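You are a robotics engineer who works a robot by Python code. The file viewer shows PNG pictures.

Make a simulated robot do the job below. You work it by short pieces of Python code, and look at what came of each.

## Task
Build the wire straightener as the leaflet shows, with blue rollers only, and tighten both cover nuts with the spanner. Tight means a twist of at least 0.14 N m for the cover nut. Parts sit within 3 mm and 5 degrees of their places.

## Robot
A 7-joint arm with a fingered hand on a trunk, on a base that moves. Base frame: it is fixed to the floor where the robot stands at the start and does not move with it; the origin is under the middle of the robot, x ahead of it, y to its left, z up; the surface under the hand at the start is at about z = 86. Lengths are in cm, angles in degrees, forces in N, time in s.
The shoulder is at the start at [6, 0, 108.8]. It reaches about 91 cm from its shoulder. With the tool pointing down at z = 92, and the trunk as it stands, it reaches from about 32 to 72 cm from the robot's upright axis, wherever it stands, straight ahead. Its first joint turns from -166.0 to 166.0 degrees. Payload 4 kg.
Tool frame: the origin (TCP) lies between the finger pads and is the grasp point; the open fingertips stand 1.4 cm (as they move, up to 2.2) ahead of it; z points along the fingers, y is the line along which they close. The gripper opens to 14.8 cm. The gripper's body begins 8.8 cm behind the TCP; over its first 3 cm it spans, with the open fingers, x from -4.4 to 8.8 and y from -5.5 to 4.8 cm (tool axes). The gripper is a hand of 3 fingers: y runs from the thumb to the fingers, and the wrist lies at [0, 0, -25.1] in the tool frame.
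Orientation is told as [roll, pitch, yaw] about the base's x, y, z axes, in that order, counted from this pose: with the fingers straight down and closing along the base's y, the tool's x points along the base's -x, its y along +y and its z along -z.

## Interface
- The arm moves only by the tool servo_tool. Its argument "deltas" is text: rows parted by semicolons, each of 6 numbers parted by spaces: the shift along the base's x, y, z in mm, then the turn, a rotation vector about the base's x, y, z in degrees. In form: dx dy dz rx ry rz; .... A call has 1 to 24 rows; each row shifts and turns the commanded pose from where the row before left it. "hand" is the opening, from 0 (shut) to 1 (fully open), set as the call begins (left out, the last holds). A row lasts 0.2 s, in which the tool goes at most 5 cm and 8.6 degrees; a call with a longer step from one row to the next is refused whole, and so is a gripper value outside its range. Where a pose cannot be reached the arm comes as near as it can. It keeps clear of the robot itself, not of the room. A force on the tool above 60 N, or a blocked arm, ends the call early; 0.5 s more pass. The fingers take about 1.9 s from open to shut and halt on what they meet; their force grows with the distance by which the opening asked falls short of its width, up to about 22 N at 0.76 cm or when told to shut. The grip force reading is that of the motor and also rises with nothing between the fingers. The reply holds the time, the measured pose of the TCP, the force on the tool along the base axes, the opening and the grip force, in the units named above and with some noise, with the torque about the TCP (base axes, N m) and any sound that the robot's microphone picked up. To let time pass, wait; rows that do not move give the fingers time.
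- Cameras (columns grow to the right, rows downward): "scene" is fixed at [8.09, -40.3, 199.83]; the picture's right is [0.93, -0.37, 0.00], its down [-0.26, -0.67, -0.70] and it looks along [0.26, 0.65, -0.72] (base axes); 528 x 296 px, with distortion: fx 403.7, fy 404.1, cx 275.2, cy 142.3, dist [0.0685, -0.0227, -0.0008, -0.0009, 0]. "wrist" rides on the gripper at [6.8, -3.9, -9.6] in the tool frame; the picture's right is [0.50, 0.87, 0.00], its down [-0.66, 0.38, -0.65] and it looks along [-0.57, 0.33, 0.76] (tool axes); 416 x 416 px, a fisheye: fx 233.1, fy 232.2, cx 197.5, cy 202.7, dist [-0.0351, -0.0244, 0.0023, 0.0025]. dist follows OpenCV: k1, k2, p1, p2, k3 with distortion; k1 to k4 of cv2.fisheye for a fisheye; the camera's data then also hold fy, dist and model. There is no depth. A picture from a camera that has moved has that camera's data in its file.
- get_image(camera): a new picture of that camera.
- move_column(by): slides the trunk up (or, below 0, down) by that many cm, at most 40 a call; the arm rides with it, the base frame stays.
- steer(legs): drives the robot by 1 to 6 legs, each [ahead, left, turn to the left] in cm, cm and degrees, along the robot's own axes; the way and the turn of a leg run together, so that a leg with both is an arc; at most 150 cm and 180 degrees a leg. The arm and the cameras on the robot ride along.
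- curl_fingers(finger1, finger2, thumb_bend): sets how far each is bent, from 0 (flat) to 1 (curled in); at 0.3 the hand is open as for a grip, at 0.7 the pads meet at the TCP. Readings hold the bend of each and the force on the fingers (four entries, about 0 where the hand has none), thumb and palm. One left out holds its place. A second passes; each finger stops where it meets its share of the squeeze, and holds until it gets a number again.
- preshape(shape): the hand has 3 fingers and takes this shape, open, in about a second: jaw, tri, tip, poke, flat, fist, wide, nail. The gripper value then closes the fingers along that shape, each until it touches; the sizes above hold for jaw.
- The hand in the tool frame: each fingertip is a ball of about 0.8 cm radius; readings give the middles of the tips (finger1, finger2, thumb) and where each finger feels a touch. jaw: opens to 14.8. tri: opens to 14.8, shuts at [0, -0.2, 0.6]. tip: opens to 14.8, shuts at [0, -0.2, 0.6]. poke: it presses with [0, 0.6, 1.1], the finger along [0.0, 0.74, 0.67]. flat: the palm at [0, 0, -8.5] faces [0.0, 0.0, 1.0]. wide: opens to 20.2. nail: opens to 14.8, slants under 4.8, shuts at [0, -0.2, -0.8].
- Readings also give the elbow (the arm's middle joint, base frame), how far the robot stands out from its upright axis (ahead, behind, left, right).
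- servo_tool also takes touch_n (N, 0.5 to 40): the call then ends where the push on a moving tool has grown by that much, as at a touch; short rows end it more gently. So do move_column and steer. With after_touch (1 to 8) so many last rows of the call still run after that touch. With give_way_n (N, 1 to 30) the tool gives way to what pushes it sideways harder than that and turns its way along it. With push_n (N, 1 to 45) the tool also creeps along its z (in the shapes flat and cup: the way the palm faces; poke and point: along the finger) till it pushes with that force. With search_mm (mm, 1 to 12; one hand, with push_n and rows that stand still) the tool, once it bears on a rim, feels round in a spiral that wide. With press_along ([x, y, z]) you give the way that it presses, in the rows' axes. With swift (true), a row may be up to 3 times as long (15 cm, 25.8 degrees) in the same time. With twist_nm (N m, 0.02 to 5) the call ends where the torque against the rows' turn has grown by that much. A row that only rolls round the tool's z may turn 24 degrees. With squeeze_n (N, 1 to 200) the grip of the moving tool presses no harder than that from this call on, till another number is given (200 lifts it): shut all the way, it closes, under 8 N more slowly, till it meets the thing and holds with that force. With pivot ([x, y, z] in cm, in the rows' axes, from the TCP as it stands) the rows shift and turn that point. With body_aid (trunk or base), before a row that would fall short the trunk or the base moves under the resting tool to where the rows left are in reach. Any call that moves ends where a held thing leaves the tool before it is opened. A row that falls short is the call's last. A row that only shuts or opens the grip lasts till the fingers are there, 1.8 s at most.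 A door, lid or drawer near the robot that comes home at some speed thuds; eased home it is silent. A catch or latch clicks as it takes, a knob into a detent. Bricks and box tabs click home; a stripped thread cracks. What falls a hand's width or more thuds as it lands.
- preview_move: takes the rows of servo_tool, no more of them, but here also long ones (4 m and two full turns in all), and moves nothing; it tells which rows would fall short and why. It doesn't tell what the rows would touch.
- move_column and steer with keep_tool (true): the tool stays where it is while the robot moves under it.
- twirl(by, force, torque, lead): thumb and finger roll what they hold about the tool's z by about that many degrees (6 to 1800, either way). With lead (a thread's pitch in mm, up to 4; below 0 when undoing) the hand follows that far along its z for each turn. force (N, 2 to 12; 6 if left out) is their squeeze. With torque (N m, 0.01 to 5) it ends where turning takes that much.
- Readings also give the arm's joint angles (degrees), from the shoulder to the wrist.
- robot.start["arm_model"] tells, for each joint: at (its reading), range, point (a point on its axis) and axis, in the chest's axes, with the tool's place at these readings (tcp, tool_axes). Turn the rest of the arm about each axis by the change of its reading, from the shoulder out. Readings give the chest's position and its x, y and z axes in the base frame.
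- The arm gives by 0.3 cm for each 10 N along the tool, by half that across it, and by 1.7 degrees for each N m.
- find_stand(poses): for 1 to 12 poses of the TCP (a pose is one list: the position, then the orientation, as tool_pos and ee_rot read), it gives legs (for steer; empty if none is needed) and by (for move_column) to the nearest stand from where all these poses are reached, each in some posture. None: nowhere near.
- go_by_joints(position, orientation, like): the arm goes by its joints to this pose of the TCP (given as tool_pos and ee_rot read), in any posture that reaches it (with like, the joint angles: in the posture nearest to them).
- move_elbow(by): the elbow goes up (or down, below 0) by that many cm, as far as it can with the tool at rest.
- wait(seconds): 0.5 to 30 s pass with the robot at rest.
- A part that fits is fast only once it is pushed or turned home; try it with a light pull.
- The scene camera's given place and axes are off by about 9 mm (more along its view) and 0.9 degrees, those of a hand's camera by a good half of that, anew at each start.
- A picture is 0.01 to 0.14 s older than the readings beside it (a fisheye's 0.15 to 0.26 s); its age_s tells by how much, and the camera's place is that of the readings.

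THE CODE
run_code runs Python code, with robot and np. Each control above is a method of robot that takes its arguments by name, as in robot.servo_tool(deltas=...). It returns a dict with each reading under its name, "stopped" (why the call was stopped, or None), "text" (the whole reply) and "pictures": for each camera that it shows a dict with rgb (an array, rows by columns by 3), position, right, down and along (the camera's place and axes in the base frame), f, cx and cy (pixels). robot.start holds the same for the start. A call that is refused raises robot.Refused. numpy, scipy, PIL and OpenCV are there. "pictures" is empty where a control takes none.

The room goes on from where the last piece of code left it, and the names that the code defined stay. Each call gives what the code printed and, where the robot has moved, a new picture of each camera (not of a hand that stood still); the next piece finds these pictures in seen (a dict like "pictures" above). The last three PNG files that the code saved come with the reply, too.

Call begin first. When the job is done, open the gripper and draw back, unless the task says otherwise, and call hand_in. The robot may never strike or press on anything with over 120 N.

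Request:
begin()

```text
The code runs in /workdir/runs/start0.
t: 0.0
tool_pos: [35.17, 4.95, 114.36]
ee_rot: [0.1, 0.1, -0.1]
force: [0.8, 0.3, 0.0]
ft_torque: [0.01, -0.02, -0.01]
finger_gap: 14.79
gripper_force: 0.0
shape: jaw
bend: [0.3, 0.3, 0.3]
finger forces: [0.0, 0.1, 0.0, 0.0, 0.1, 0.0]
fingertips: [[7.05, 4.12, 0.58], [-7.06, 4.01, 0.62], [0.0, -8.24, 0.62]]
joint angles: [-9.2, -10.8, 0.4, 112.5, 0.1, 78.2, -80.4]
elbow: [3.51, -0.27, 142.75]
trunk travel left (down, up): [-52.3, 6.7]
robot x, y, heading: [-0.22, 0.08, -0.0]
stands out: [43.5, 28.5, 34.0, 26.1]
chest position: [0.0, 0.01, 108.84]
chest axes: [[1.0, 0.0, 0.0], [0.0, 1.0, -0.0001], [0.0, 0.0001, 1.0]]
at 0 s; pictures: scene, wrist
```

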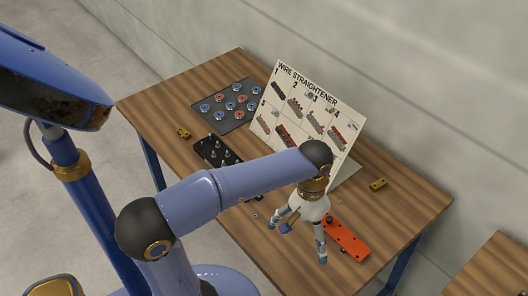

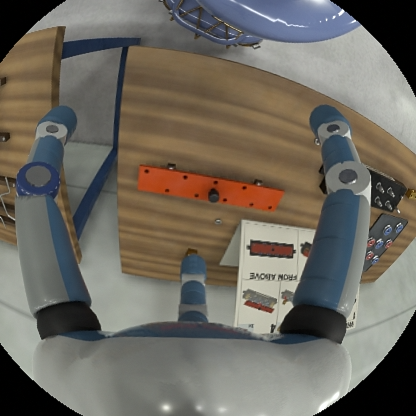

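```python
import numpy as np, cv2, os
from PIL import Image
print(os.getcwd())
s=robot.start
for k,v in s.items():
    if k!='pictures': print(k, v)
for c,p in s['pictures'].items():
    print(c,{k:(v if k!='rgb' else v.shape) for k,v in p.items()})
def save(p,name,scale=3,box=None):
    im=p['rgb'] if isinstance(p,dict) else p
    if box: im=im[box[1]:box[3],box[0]:box[2]]
    im=cv2.resize(im,None,fx=scale,fy=scale,interpolation=cv2.INTER_CUBIC)
    Image.fromarray(im).save(name)
save(s['pictures']['scene'],'s0.png',3)
save(s['pictures']['wrist'],'w0.png',3)
print(dir(robot))
```

```text
/workdir/runs/start0
stopped None
text t: 0.0
tool_pos: [35.17, 4.95, 114.36]
ee_rot: [0.1, 0.1, -0.1]
force: [0.8, 0.3, 0.0]
ft_torque: [0.01, -0.02, -0.01]
finger_gap: 14.79
gripper_force: 0.0
shape: jaw
bend: [0.3, 0.3, 0.3]
finger forces: [0.0, 0.1, 0.0, 0.0, 0.1, 0.0]
fingertips: [[7.05, 4.12, 0.58], [-7.06, 4.01, 0.62], [0.0, -8.24, 0.62]]
joint angles: [-9.2, -10.8, 0.4, 112.5, 0.1, 78.2, -80.4]
elbow: [3.51, -0.27, 142.75]
trunk travel left (down, up): [-52.3, 6.7]
robot x, y, heading: [-0.22, 0.08, -0.0]
stands out: [43.5, 28.5, 34.0, 26.1]
chest position: [0.0, 0.01, 108.84]
chest axes: [[1.0, 0.0, 0.0], [0.0, 1.0, -0.0001], [0.0, 0.0001, 1.0]]
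t 0.0
tool_pos [35.17, 4.95, 114.36]
ee_rot [0.1, 0.1, -0.1]
force [0.8, 0.3, 0.0]
ft_torque [0.01, -0.02, -0.01]
finger_gap 14.79
gripper_force 0.0
shape jaw
bend [0.3, 0.3, 0.3]
finger forces [0.0, 0.1, 0.0, 0.0, 0.1, 0.0]
fingertips [[7.05, 4.12, 0.58], [-7.06, 4.01, 0.62], [0.0, -8.24, 0.62]]
joint angles [-9.2, -10.8, 0.4, 112.5, 0.1, 78.2, -80.4]
elbow [3.51, -0.27, 142.75]
trunk travel left (down, up) [-52.3, 6.7]
robot x, y, heading [-0.22, 0.08, -0.0]
stands out [43.5, 28.5, 34.0, 26.1]
chest position [0.0, 0.01, 108.84]
chest axes [[1.0, 0.0, 0.0], [0.0, 1.0, -0.0001], [0.0, 0.0001, 1.0]]
arm_model {'at': [-9.23, -10.78, 0.43, 112.55, 0.08, 78.24, -80.36], 'range': [[-164.0, 164.0], [-84.0, 118.0], [-147.0, 147.0], [2.0, 147.0], [-164.0, 164.0], [-115.0, 115.0], [-172.0, 172.0]], 'point': [[6.0, -0.01, -16.17], [6.0, -0.01, 0.02], [4.14, -0.31, 9.94], [3.32, -0.42, 33.77], [14.04, 1.41, 35.23], [35.27, 5.01, 30.75], [35.27, 5.01, 23.75]], 'axis': [[0.0, 0.0001, -1.0], [-0.1605, 0.987, 0.0001], [-0.1846, -0.0301, 0.9824], [-0.1677, 0.9858, -0.0013], [0.9652, 0.1639, -0.2039], [-0.1674, 0.9859, 0.0], [-0.0001, 0.0, -1.0]], 'slides': [False, False, False, False, False, False, False], 'tcp': [35.27, 5.01, 5.68], 'tool_axes': [[-1.0, 0.0, 0.0001], [0.0, 1.0, 0.0], [-0.0001, 0.0, -1.0]]}
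scene {'position': array([  8.09, -40.3 , 199.83]), 'right': array([ 0.9302, -0.3672,  0.    ]), 'down': array([-0.2637, -0.6679, -0.696 ]), 'along': array([ 0.2555,  0.6474, -0.7181]), 'f': 403.7, 'cx': 275.2, 'cy': 142.3, 'fy': 404.1, 'dist': array([ 0.0685, -0.0227, -0.0008, -0.0009,  0.    ]), 'model': 'radial', 'age_s': 0.027, 'rgb': (296, 528, 3)}
wrist {'position': array([ 28.51,   1.11, 124.01]), 'right': array([-4.994e-01,  8.663e-01, -3.000e-04]), 'down': array([0.6551, 0.3778, 0.6543]), 'along': array([ 0.567 ,  0.3266, -0.7562]), 'f': 233.1, 'cx': 197.5, 'cy': 202.7, 'fy': 232.2, 'dist': array([-0.0351, -0.0244,  0.0023,  0.0025]), 'model': 'fisheye', 'age_s': 0.185, 'rgb': (416, 416, 3)}
['Refused', '__class__', '__delattr__', '__dict__', '__dir__', '__doc__', '__eq__', '__firstlineno__', '__format__', '__ge__', '__getattr__', '__getattribute__', '__getstate__', '__gt__', '__hash__', '__init__', '__init_subclass__', '__le__', '__lt__', '__module__', '__ne__', '__new__', '__reduce__', '__reduce_ex__', '__repr__', '__setattr__', '__sizeof__', '__static_attributes__', '__str__', '__subclasshook__', '__weakref__', '_answer', '_n', 'start']
at 0 s; pictures: s0.png, w0.png
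```

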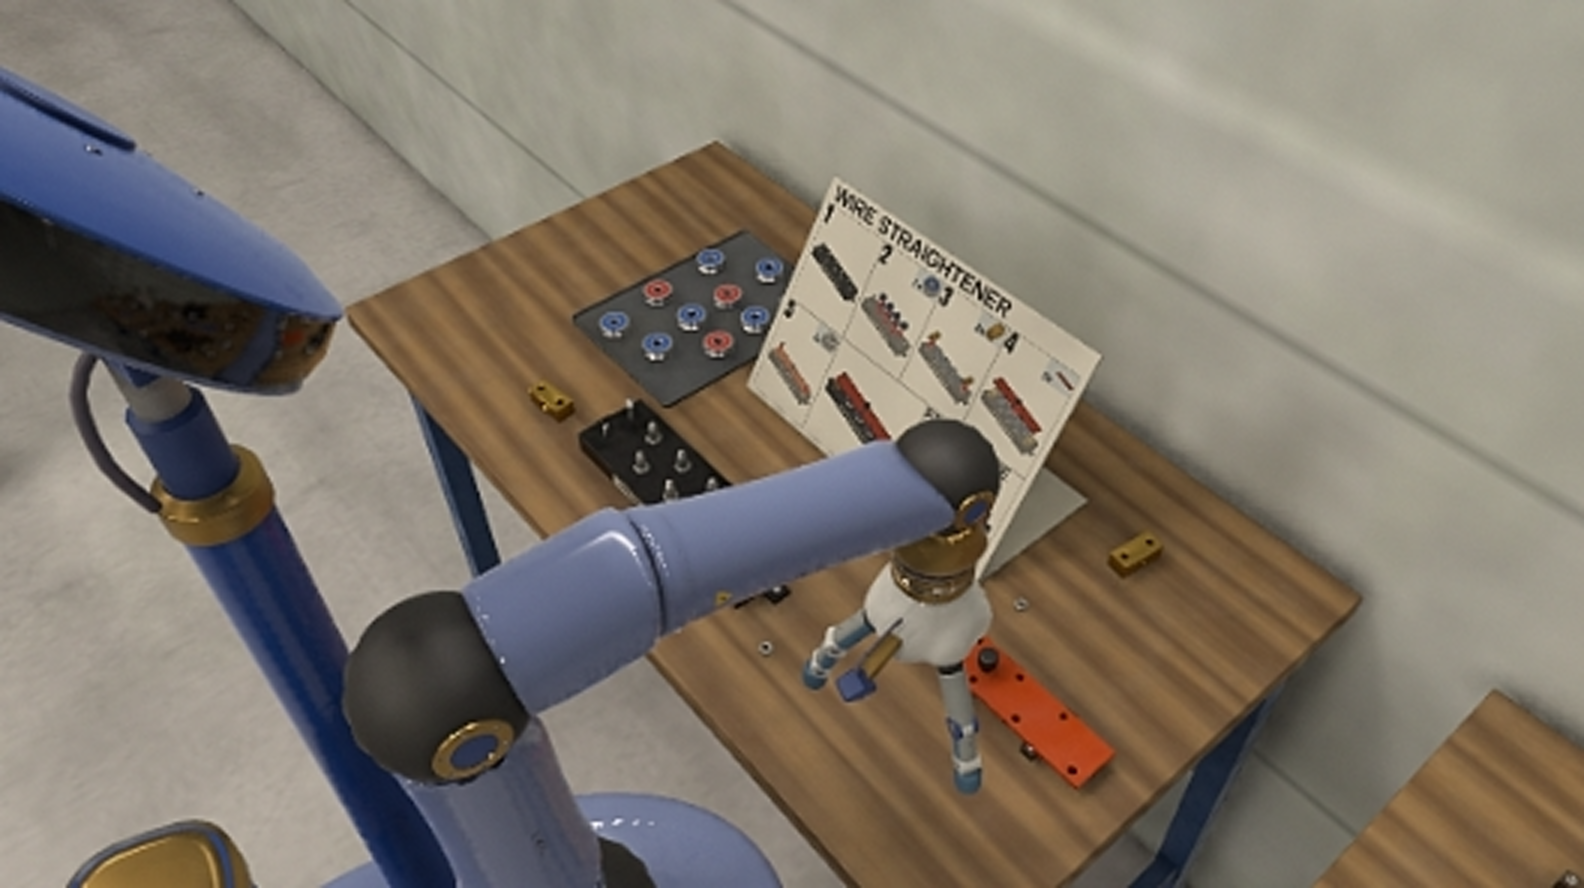

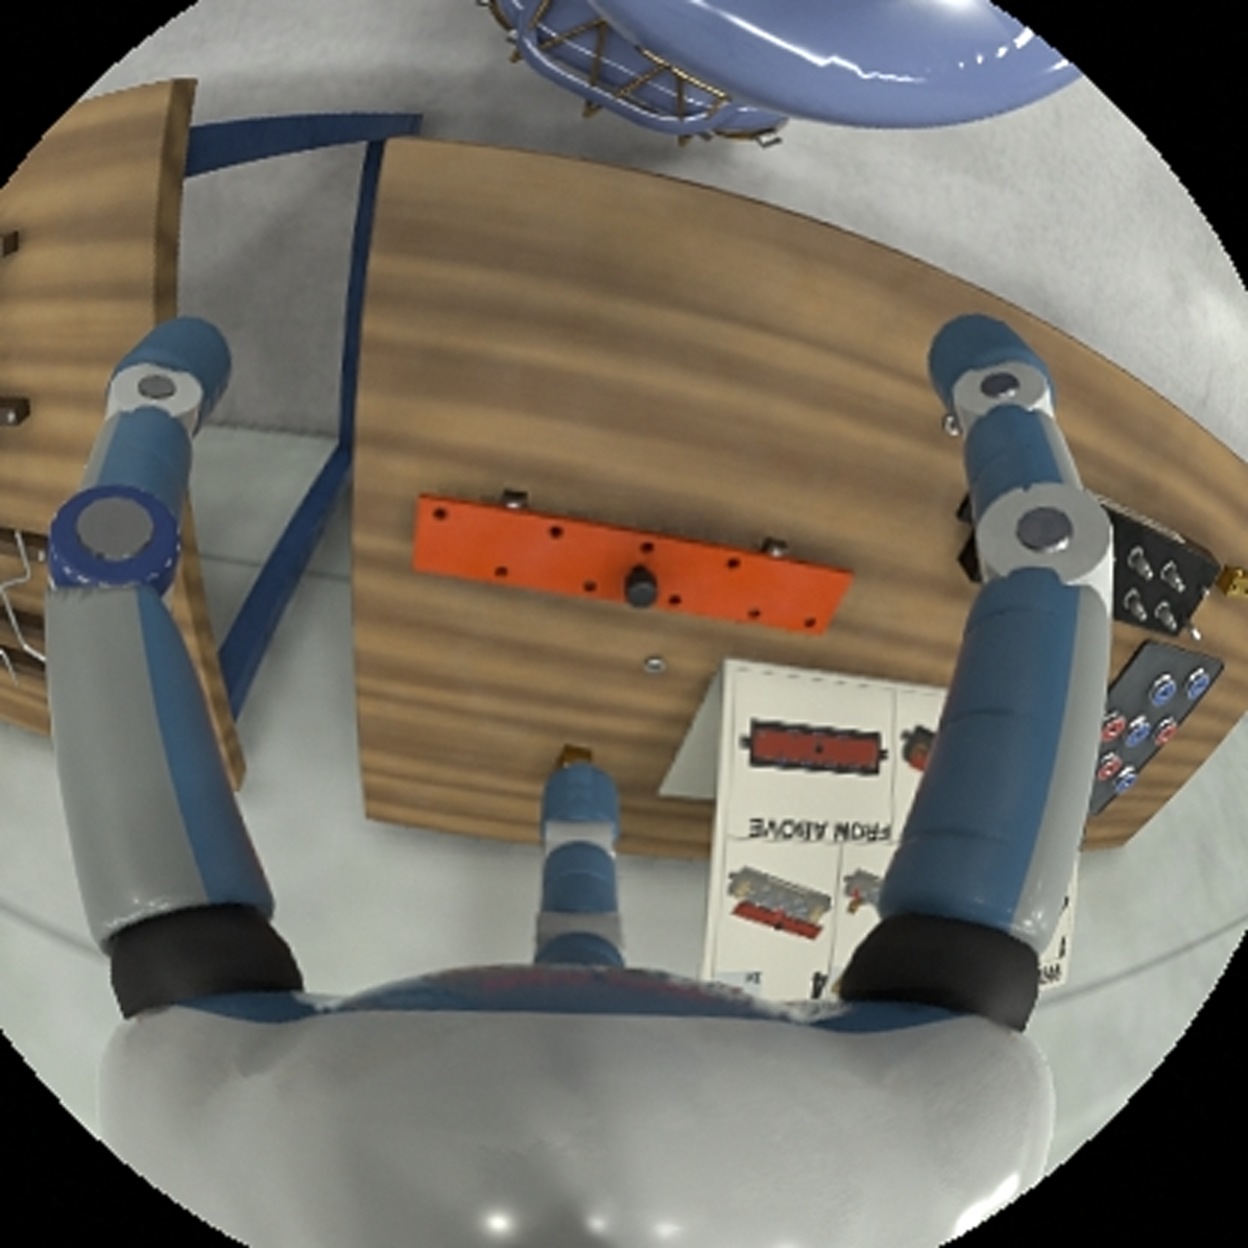

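```python
from scipy.spatial.transform import Rotation as Rot
from PIL import ImageDraw
def camR(p): return np.array([p['right'],p['down'],p['along']],float)
def proj(p,P):
    P=np.asarray(P,float); sh=P.shape[:-1]
    c=(P.reshape(-1,3)-np.asarray(p['position']))@camR(p).T
    d=np.asarray(p['dist'])
    if p['model']=='fisheye':
        r=np.hypot(c[:,0],c[:,1]); th=np.arctan2(r,c[:,2])
        td=th*(1+d[0]*th**2+d[1]*th**4+d[2]*th**6+d[3]*th**8)
        k=td/np.maximum(r,1e-9); x=c[:,0]*k;y=c[:,1]*k
        bad=th>1.4
    else:
        x=c[:,0]/c[:,2];y=c[:,1]/c[:,2];r2=x*x+y*y
        k=1+d[0]*r2+d[1]*r2**2+d[4]*r2**3
        x,y=x*k+2*d[2]*x*y+d[3]*(r2+2*x*x), y*k+d[2]*(r2+2*y*y)+2*d[3]*x*y
        bad=(c[:,2]<=0)|(r2>1.2)
    uv=np.stack([x*p['f']+p['cx'],y*p['fy']+p['cy']],-1)
    uv[bad]=-1e4
    return uv.reshape(sh+(2,))
def ray(p,uv):
    uv=np.asarray(uv,float).reshape(-1,2)
    x=(uv[:,0]-p['cx'])/p['f'];y=(uv[:,1]-p['cy'])/p['fy'];d=np.asarray(p['dist'])
    if p['model']=='fisheye':
        td=np.hypot(x,y);th=td.copy()
        for i in range(20):
            f=th*(1+d[0]*th**2+d[1]*th**4+d[2]*th**6+d[3]*th**8)-td
            th-=f/(1+3*d[0]*th**2+5*d[1]*th**4+7*d[2]*th**6+9*d[3]*th**8)
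        k=np.sin(th)/np.maximum(td,1e-9)
        c=np.stack([x*k,y*k,np.cos(th)],-1)
    else:
        K=np.array([[p['f'],0,p['cx']],[0,p['fy'],p['cy']],[0,0,1]])
        u=cv2.undistortPoints(uv.reshape(-1,1,2),K,d).reshape(-1,2)
        c=np.c_[u,np.ones(len(u))];c/=np.linalg.norm(c,axis=1)[:,None]
    return c@camR(p)
def onz(p,uv,z):
    r=ray(p,uv);o=np.asarray(p['position'])
    return o+r*((z-o[2])/r[:,2])[:,None]
def tri(obs):
    A=np.zeros((3,3));b=np.zeros(3)
    for p,uv in obs:
        r=ray(p,uv)[0];M=np.eye(3)-np.outer(r,r);A+=M;b+=M@np.asarray(p['position'])
    X=np.linalg.solve(A,b)
    return X,[np.round(proj(p,X)-np.asarray(uv),2) for p,uv in obs]
def ortho(p,x0,x1,y0,y1,z,s=20,name=None,grid=5):
    # picture: up = +x, right = -y
    xs=x1-(np.arange(int((x1-x0)*s))+.5)/s; ys=y1-(np.arange(int((y1-y0)*s))+.5)/s
    X,Y=np.meshgrid(xs,ys,indexing='ij')
    uv=proj(p,np.stack([X,Y,np.full_like(X,z)],-1)).astype(np.float32)
    im=cv2.remap(p['rgb'],uv[...,0],uv[...,1],cv2.INTER_CUBIC)
    I=Image.fromarray(im)
    if grid:
        D=ImageDraw.Draw(I)
        for x in np.arange(np.ceil(x0/grid)*grid,x1,grid):
            D.text((2,(x1-x)*s-5),'%g'%x,fill=(255,255,0))
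            for y in np.arange(np.ceil(y0/grid)*grid,y1,grid):
                u=(y1-y)*s;v=(x1-x)*s
                D.line([u-3,v,u+3,v],fill=(0,255,0));D.line([u,v-3,u,v+3],fill=(0,255,0))
        for y in np.arange(np.ceil(y0/grid)*grid,y1,grid):
            D.text(((y1-y)*s-5,2),'%g'%y,fill=(255,255,0))
    if name: I.save(name)
    return np.array(I)
S0=s['pictures']['scene'];W0=s['pictures']['wrist']
ortho(S0,15,85,-90,70,86,9,'o1.png');ortho(W0,15,85,-90,70,86,9,'o2.png');
```

```text
at 0 s; pictures: o1.png, o2.png
```

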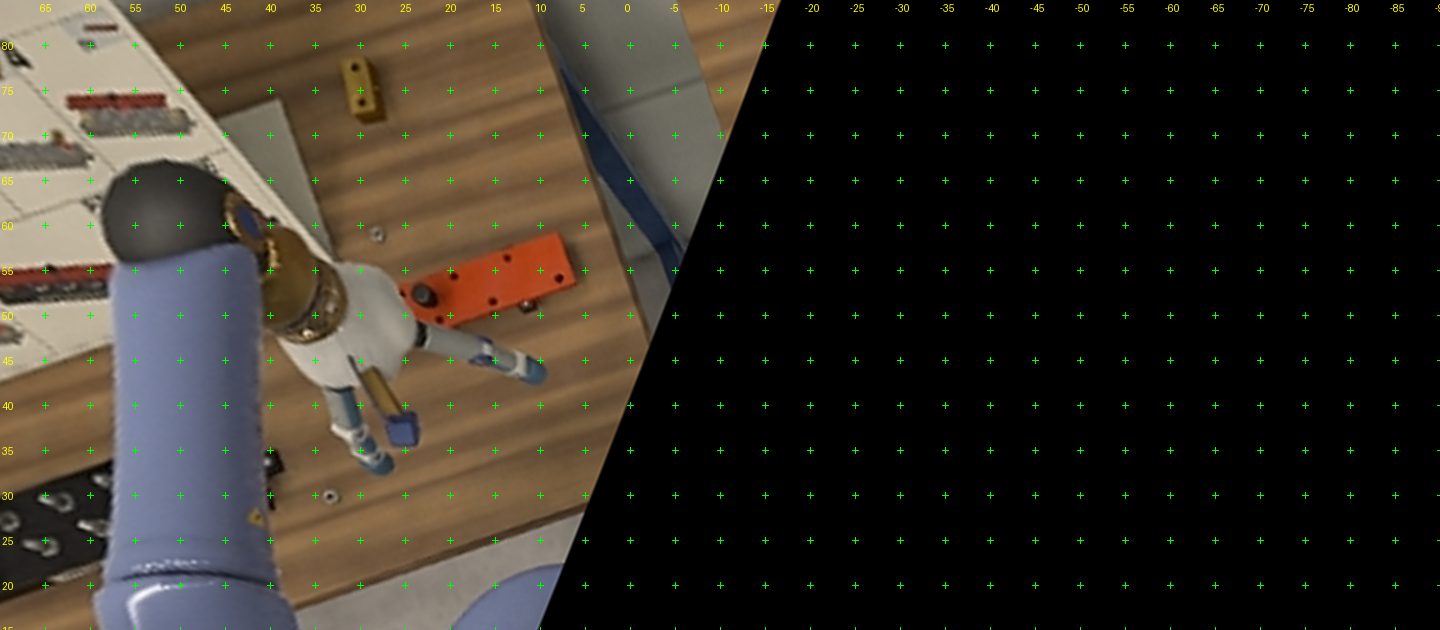

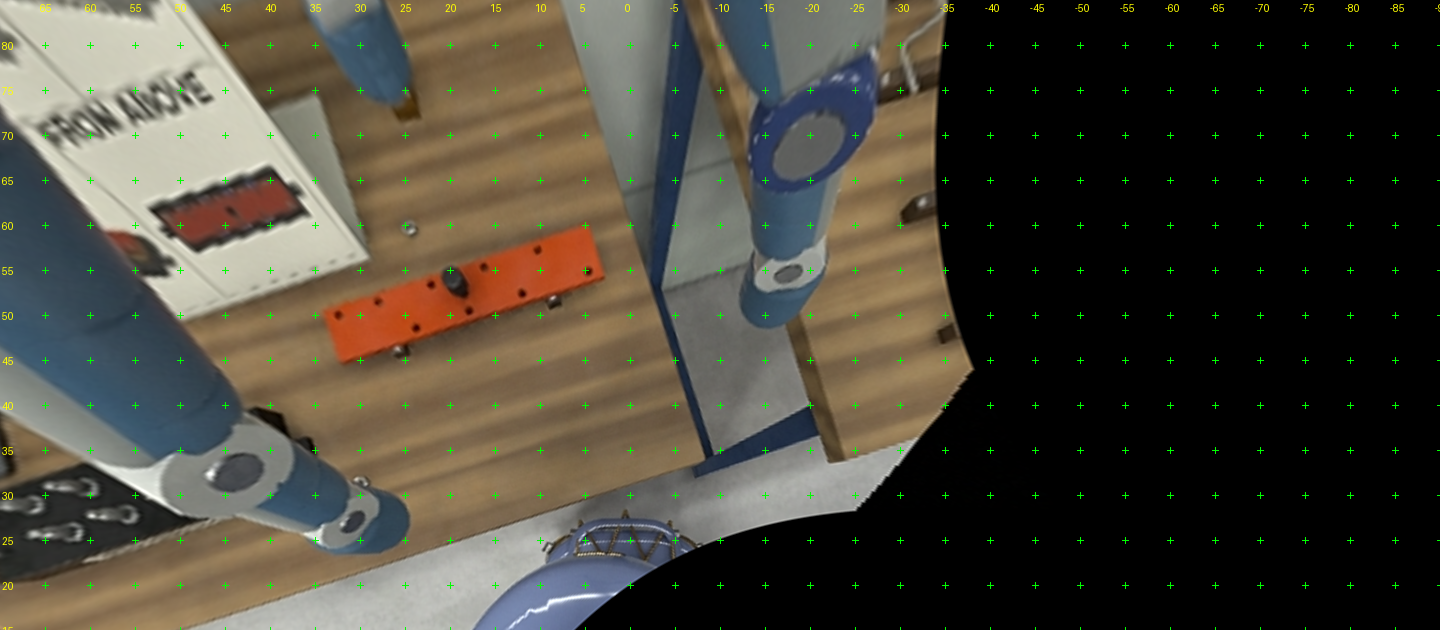

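```python
ortho(S0,-20,100,-30,130,86,9,'o1.png',grid=10);
save(S0,'s1.png',8,(235,50,380,200))
save(S0,'s2.png',8,(160,70,280,180))
```

```text
at 0 s; pictures: o1.png, s1.png, s2.png
```

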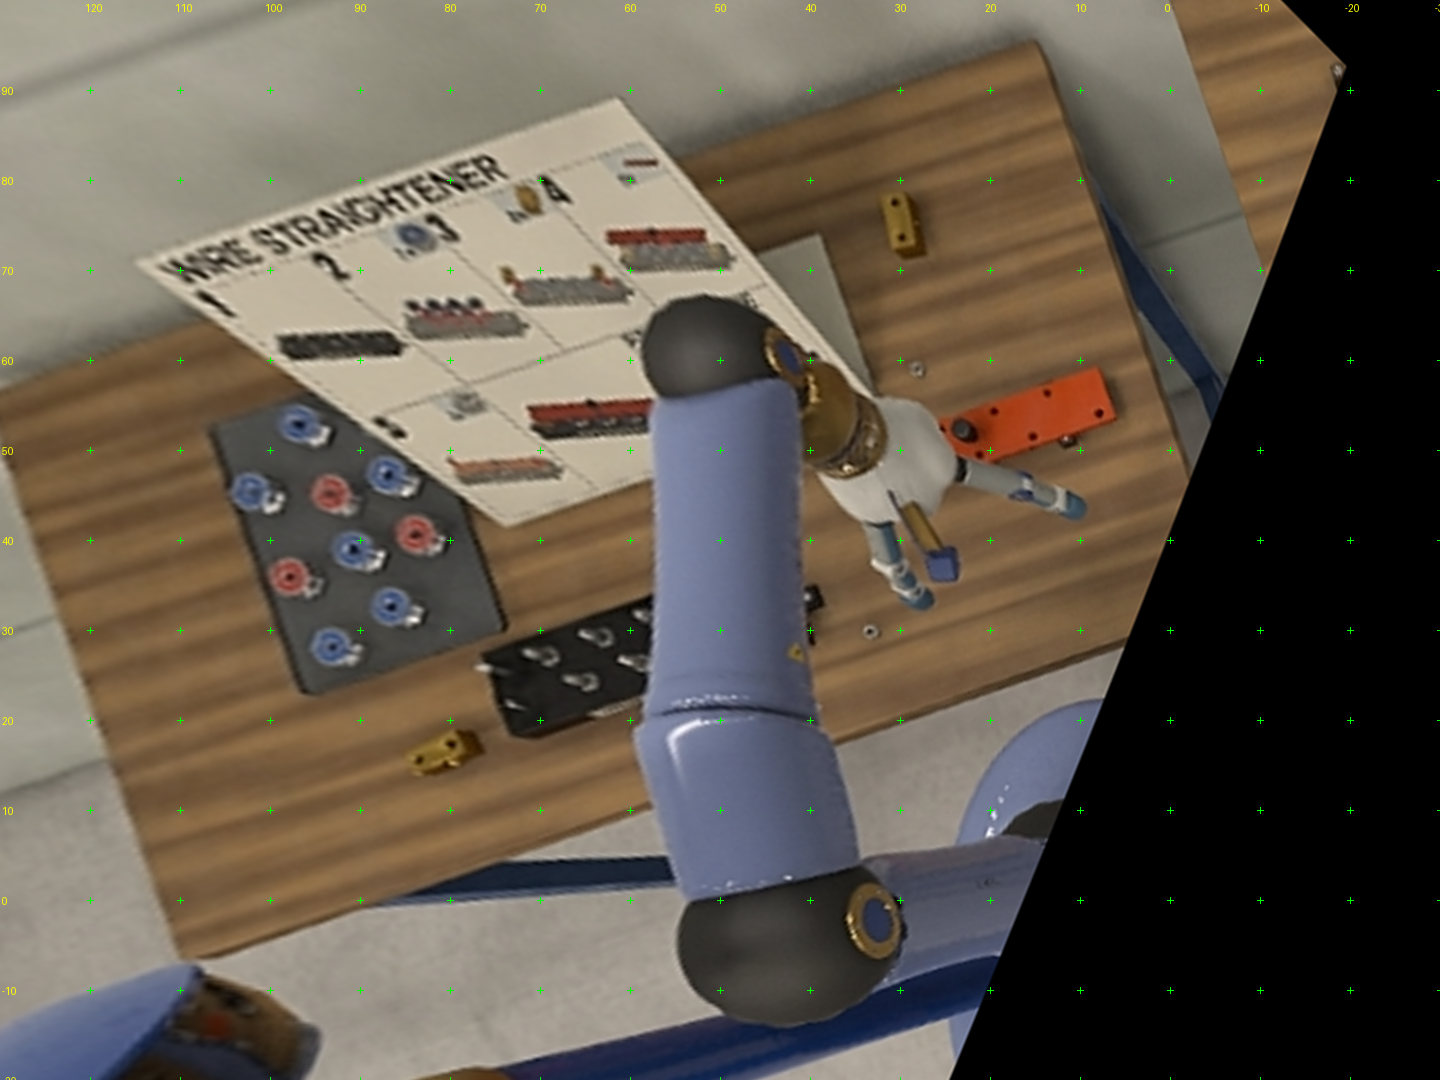

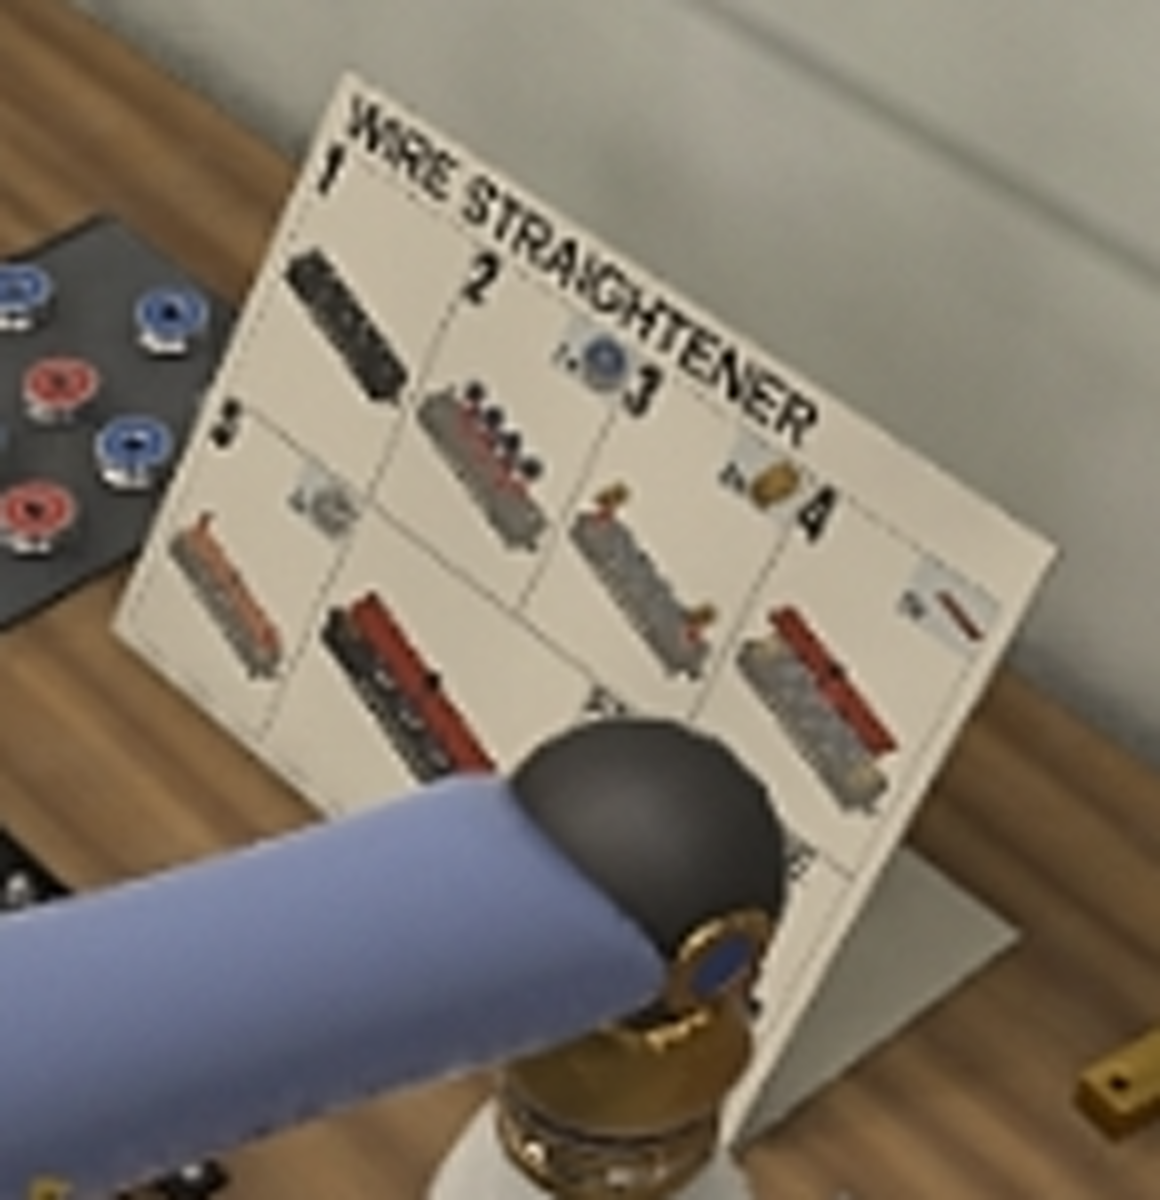

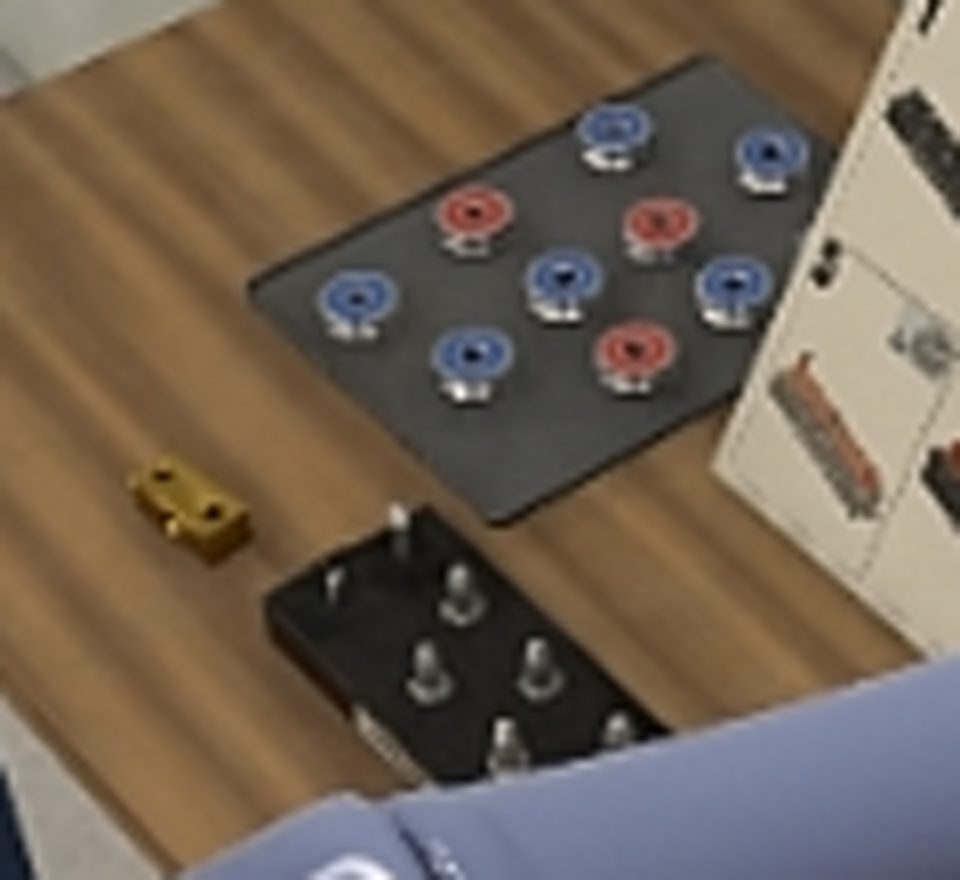

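```python
R0=np.diag([-1.,1,-1])
def Rof(rpy): return Rot.from_euler('xyz',rpy,degrees=True).as_matrix()@R0
def rpyof(R): return Rot.from_matrix(R@R0).as_euler('xyz',degrees=True)
last=dict(s)
def upd(r):
    global last
    last=r; return r
def brief(r=None):
    r=r or last
    print('t',r['t'],'pos',r['tool_pos'],'rot',r['ee_rot'],'F',r['force'],'T',r['ft_torque'],'gap',r['finger_gap'],'gf',r['gripper_force'],'stop',r['stopped'])
def rows2s(rows): return '; '.join(' '.join('%.3f'%v for v in r) for r in rows)
def servo(rows,**k): return upd(robot.servo_tool(deltas=rows2s(rows),**k))
def goto(pos=None,rpy=None,step=3.0,rstep=7.0,R=None,**k):
    p0=np.array(last['tool_pos']);Ra=Rof(last['ee_rot'])
    d=np.zeros(3) if pos is None else np.array(pos,float)-p0
    Rb=R if R is not None else (Ra if rpy is None else Rof(rpy))
    rv=Rot.from_matrix(Rb@Ra.T).as_rotvec(degrees=True)
    n=int(max(1,np.ceil(np.linalg.norm(d)/step),np.ceil(np.linalg.norm(rv)/rstep)))
    row=list(d*10/n)+list(rv/n)
    while n>0:
        m=min(n,24); r=servo([row]*m,**k); n-=m
        if r['stopped']: print('STOP',r['stopped']);break
    return r
def img(c='wrist'):
    r=robot.get_image(camera=c); p=r['pictures'][c]
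    p['tool_pos']=r.get('tool_pos');p['ee_rot']=r.get('ee_rot')
    return p
r=goto([35,-5,120],[0,0,-75]);print(r['text'])
r=robot.get_image(camera='wrist');print(r.keys(), r['text'])
W1=img();save(W1['rgb'][::-1,::-1].copy(),'w.png',3)
```

```text
t: 2.6
tool_pos: [34.97, -4.99, 120.09]
ee_rot: [0.1, 0.0, -75.0]
force: [0.9, 0.3, -0.2]
ft_torque: [-0.05, 0.01, 0.04]
finger_gap: 14.79
gripper_force: 0.1
shape: jaw
bend: [0.3, 0.3, 0.3]
finger forces: [0.0, 0.0, 0.1, 0.1, 0.0, 0.0]
fingertips: [[7.05, 4.12, 0.58], [-7.06, 4.01, 0.62], [0.0, -8.24, 0.62]]
joint angles: [5.6, -11.5, -3.4, 103.2, -0.6, 88.1, -23.9]
elbow: [2.83, 0.01, 142.51]
joints allow a turn about the tool's z of: [200.0, -150.0]
trunk travel left (down, up): [-52.3, 6.7]
robot x, y, heading: [-0.22, 0.08, -0.0]
stands out: [41.9, 28.5, 34.0, 26.1]
chest position: [0.0, 0.0, 108.84]
chest axes: [[1.0, 0.0, 0.0], [0.0, 1.0, 0.0], [0.0, 0.0, 1.0]]
dict_keys(['stopped', 'text', 'taken', 'pictures']) taken
at 3 s; pictures: scene, wrist, w.png
```

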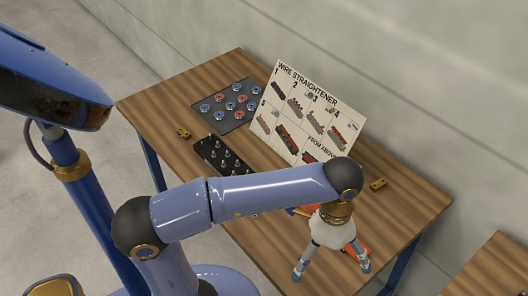

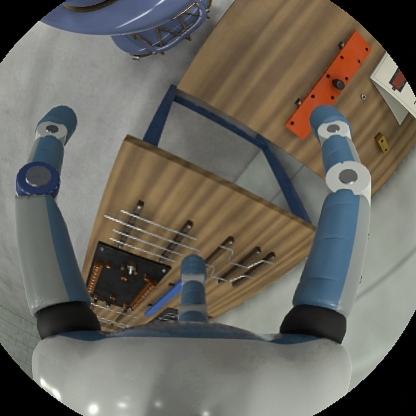

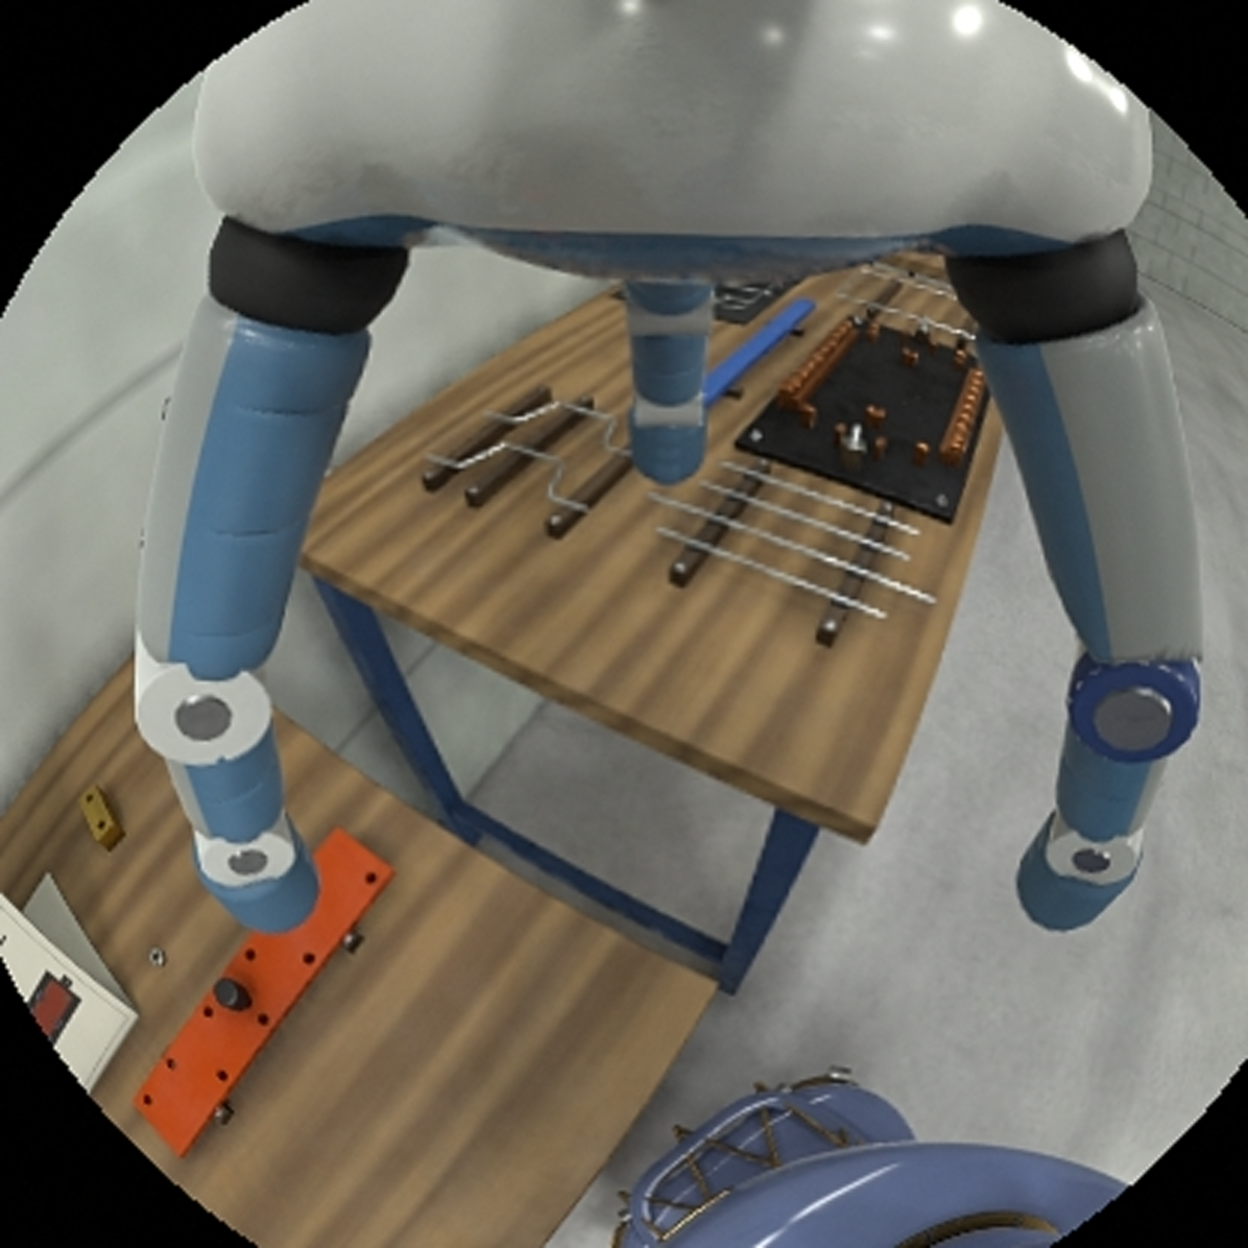

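```python
r=goto([35,0,122],[0,0,-30])
r=upd(robot.steer(legs=[[-7,0,0],[0,0,18.4],[0,42,0]]));print(r['text'])
S1=img('scene');W2=img();save(W2['rgb'][::-1,::-1].copy(),'w.png',3);save(S1,'s.png',3)
```

```text
t: 9.6
tool_pos: [13.41, 50.34, 121.97]
ee_rot: [-0.2, -0.2, -12.2]
force: [0.5, 0.2, -0.7]
ft_torque: [-0.01, 0.01, 0.01]
finger_gap: 14.79
gripper_force: 0.1
shape: jaw
bend: [0.3, 0.3, 0.3]
finger forces: [0.0, 0.0, 0.0, 0.1, 0.0, 0.0]
fingertips: [[7.05, 4.12, 0.58], [-7.06, 4.01, 0.62], [0.0, -8.24, 0.62]]
joint angles: [-3.0, -11.5, -2.2, 100.0, -0.7, 91.5, -59.2]
elbow: [-16.92, 40.2, 142.25]
trunk travel left (down, up): [-52.3, 6.7]
robot x, y, heading: [-19.46, 39.23, 18.0]
stands out: [44.2, 34.5, 34.1, 28.2]
chest position: [-19.87, 39.56, 108.86]
chest axes: [[0.9517, 0.3069, 0.0], [-0.3069, 0.9517, -0.0004], [-0.0001, 0.0003, 1.0]]
at 10 s; pictures: scene, wrist, w.png, s.png
```

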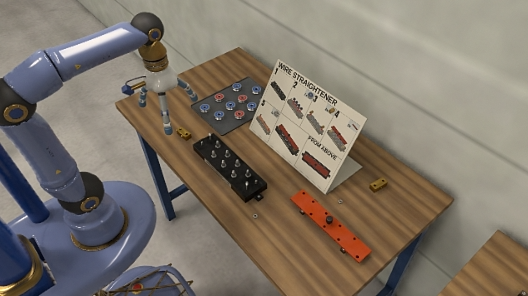

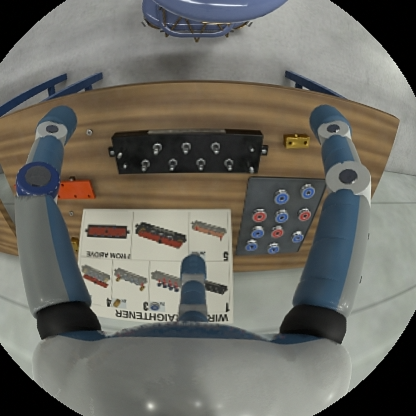

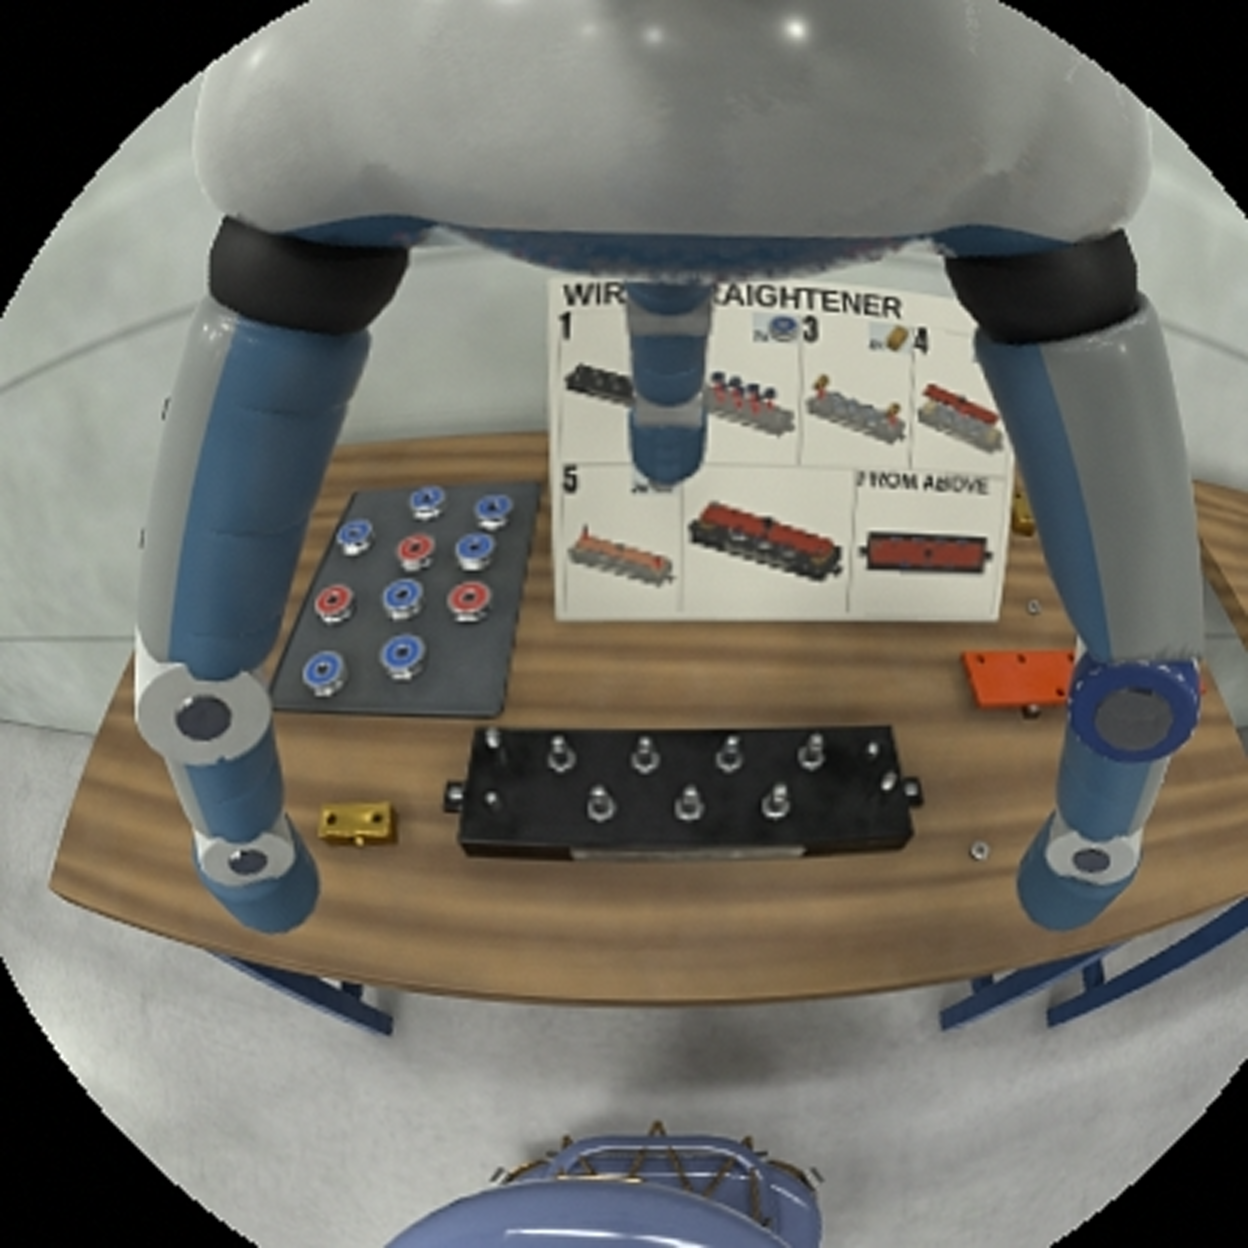

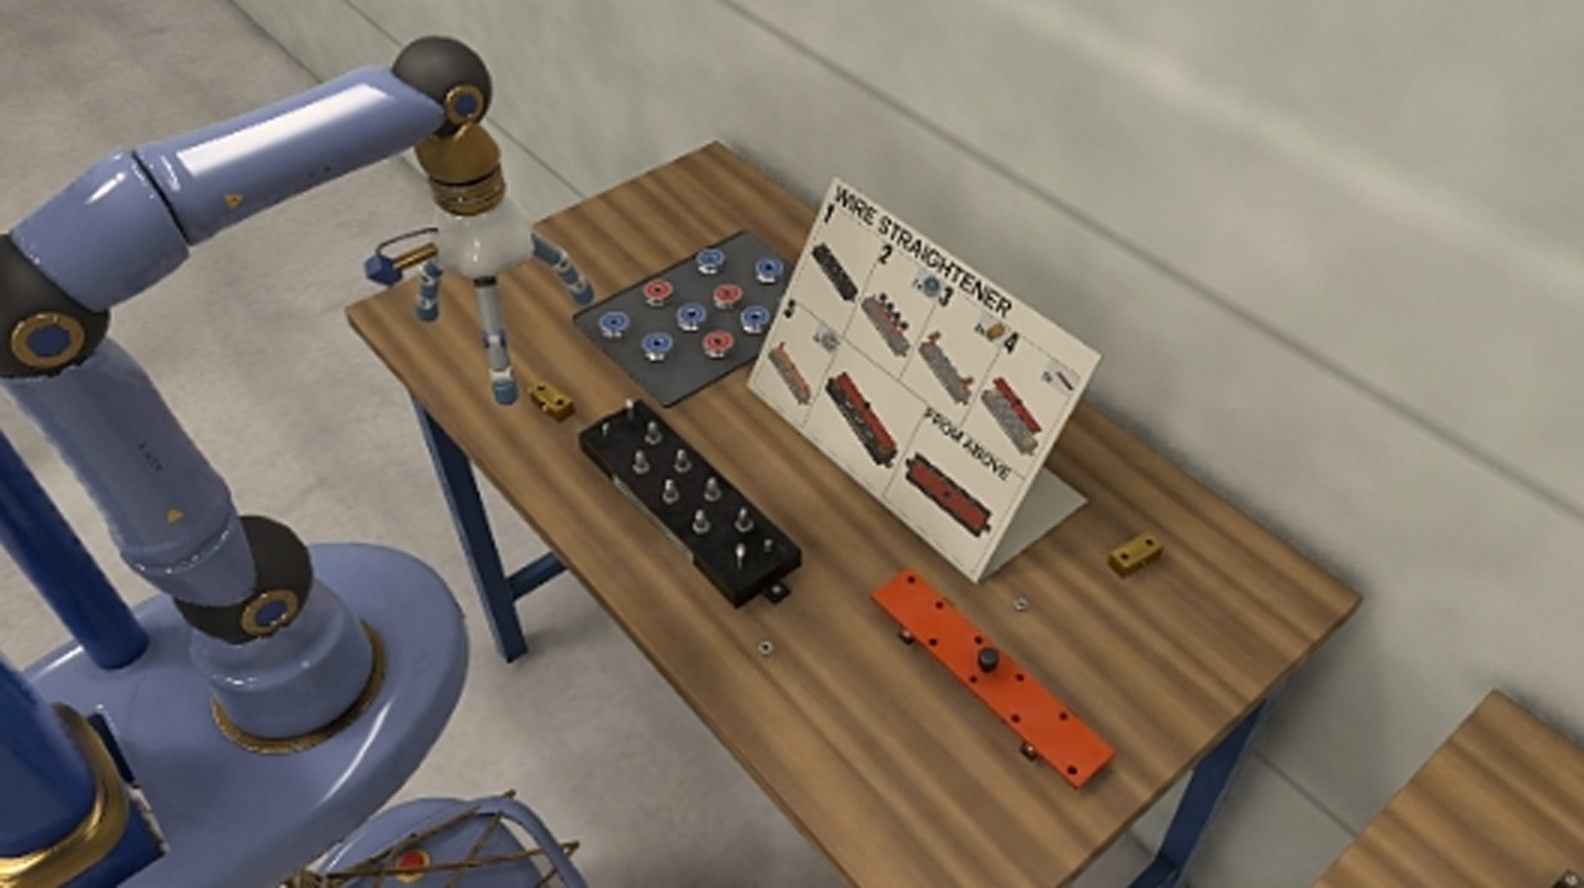

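```python
H=18.2
Q=Rot.from_euler('z',H,degrees=True).as_matrix()   # table -> base
def toT(p):
    q=dict(p)
    for k in ('position','right','down','along'): q[k]=Q.T@np.asarray(p[k],float)
    return q
def P(): return Q.T@np.array(last['tool_pos'])
def RT(): return Q.T@Rof(last['ee_rot'])
def RPY(): return rpyof(RT())
def F(): return Q.T@np.array(last['force'])
def TQ(): return Q.T@np.array(last['ft_torque'])
def brief(tag=''):
    r=last
    print(tag,'t',r['t'],'P',P().round(2),'rpy',RPY().round(1),'F',F().round(1),'T',TQ().round(2),'gap',r['finger_gap'],'gf',r['gripper_force'],'stop',r['stopped'])
def servo(rows,**k):
    rr=[list(Q@np.array(r[:3],float))+list(Q@np.array(r[3:],float)) for r in rows]
    for key in ('pivot','press_along'):
        if key in k: k[key]=[float(v) for v in Q@np.array(k[key],float)]
    return upd(robot.servo_tool(deltas=rows2s(rr),**k))
def goto(pos=None,rpy=None,step=3.0,rstep=7.0,R=None,**k):
    p0=P();Ra=RT()
    d=np.zeros(3) if pos is None else np.array(pos,float)-p0
    Rb=R if R is not None else (Ra if rpy is None else Rof(rpy))
    rv=Rot.from_matrix(Rb@Ra.T).as_rotvec(degrees=True)
    n=int(max(1,np.ceil(np.linalg.norm(d)/step),np.ceil(np.linalg.norm(rv)/rstep)))
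    row=list(d*10/n)+list(rv/n)
    while n>0:
        m=min(n,24); r=servo([row]*m,**k); n-=m
        if r['stopped']: print('STOP',r['stopped']);break
    return r
def img(c='wrist'):
    r=robot.get_image(camera=c); p=toT(r['pictures'][c])
    p['P']=P();p['R']=RT();p['tips']=np.array(last['fingertips'])
    return p
def show(p,name='w.png',scale=3,box=None):
    im=p['rgb']
    if box: im=im[box[1]:box[3],box[0]:box[2]]
    save(im[::-1,::-1].copy(),name,scale)
S1t,W2t,W0t=toT(S1),toT(W2),toT(W0)
fl=lambda u,v:(415-(u-1)/3,415-(v-1)/3)   # from flipped 3x picture
sc=lambda u,v:((u-1)/3,(v-1)/3)
print(tri([(S1t,sc(836,178)),(W2t,fl(546,280))]))
print(tri([(S1t,sc(749,386)),(W2t,fl(557,620))]))
print(tri([(S1t,sc(978,581)),(W2t,fl(999,620))]))
print(onz(W2t,[fl(557,620),fl(999,620)],86))
ortho(W2t,20,95,-25,110,86,10,'o1.png',grid=5);ortho(S1t,20,95,-25,110,86,10,'o2.png',grid=5);brief()
```

```text
(array([ 74.61824664,  52.53917748, 114.34268538]), [array([0.89, 4.43]), array([3.91, 4.87])])
(array([58.25246271, 51.0805102 , 91.72016978]), [array([-0.7 ,  2.26]), array([1.34, 3.52])])
(array([60.37911558, 11.66550529, 89.4066402 ]), [array([-1.13,  2.1 ]), array([0.67, 2.78])])
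[[62.34044545 51.68411366 86.        ]
 [62.45485326  9.27131274 86.        ]]
 t 9.6 P [ 28.46  43.63 121.97] rpy [ -0.2  -0.2 -30.4] F [ 0.5  0.  -0.7] T [-0.01  0.01  0.01] gap 14.79 gf 0.1 stop None
at 10 s; pictures: o1.png, o2.png
```

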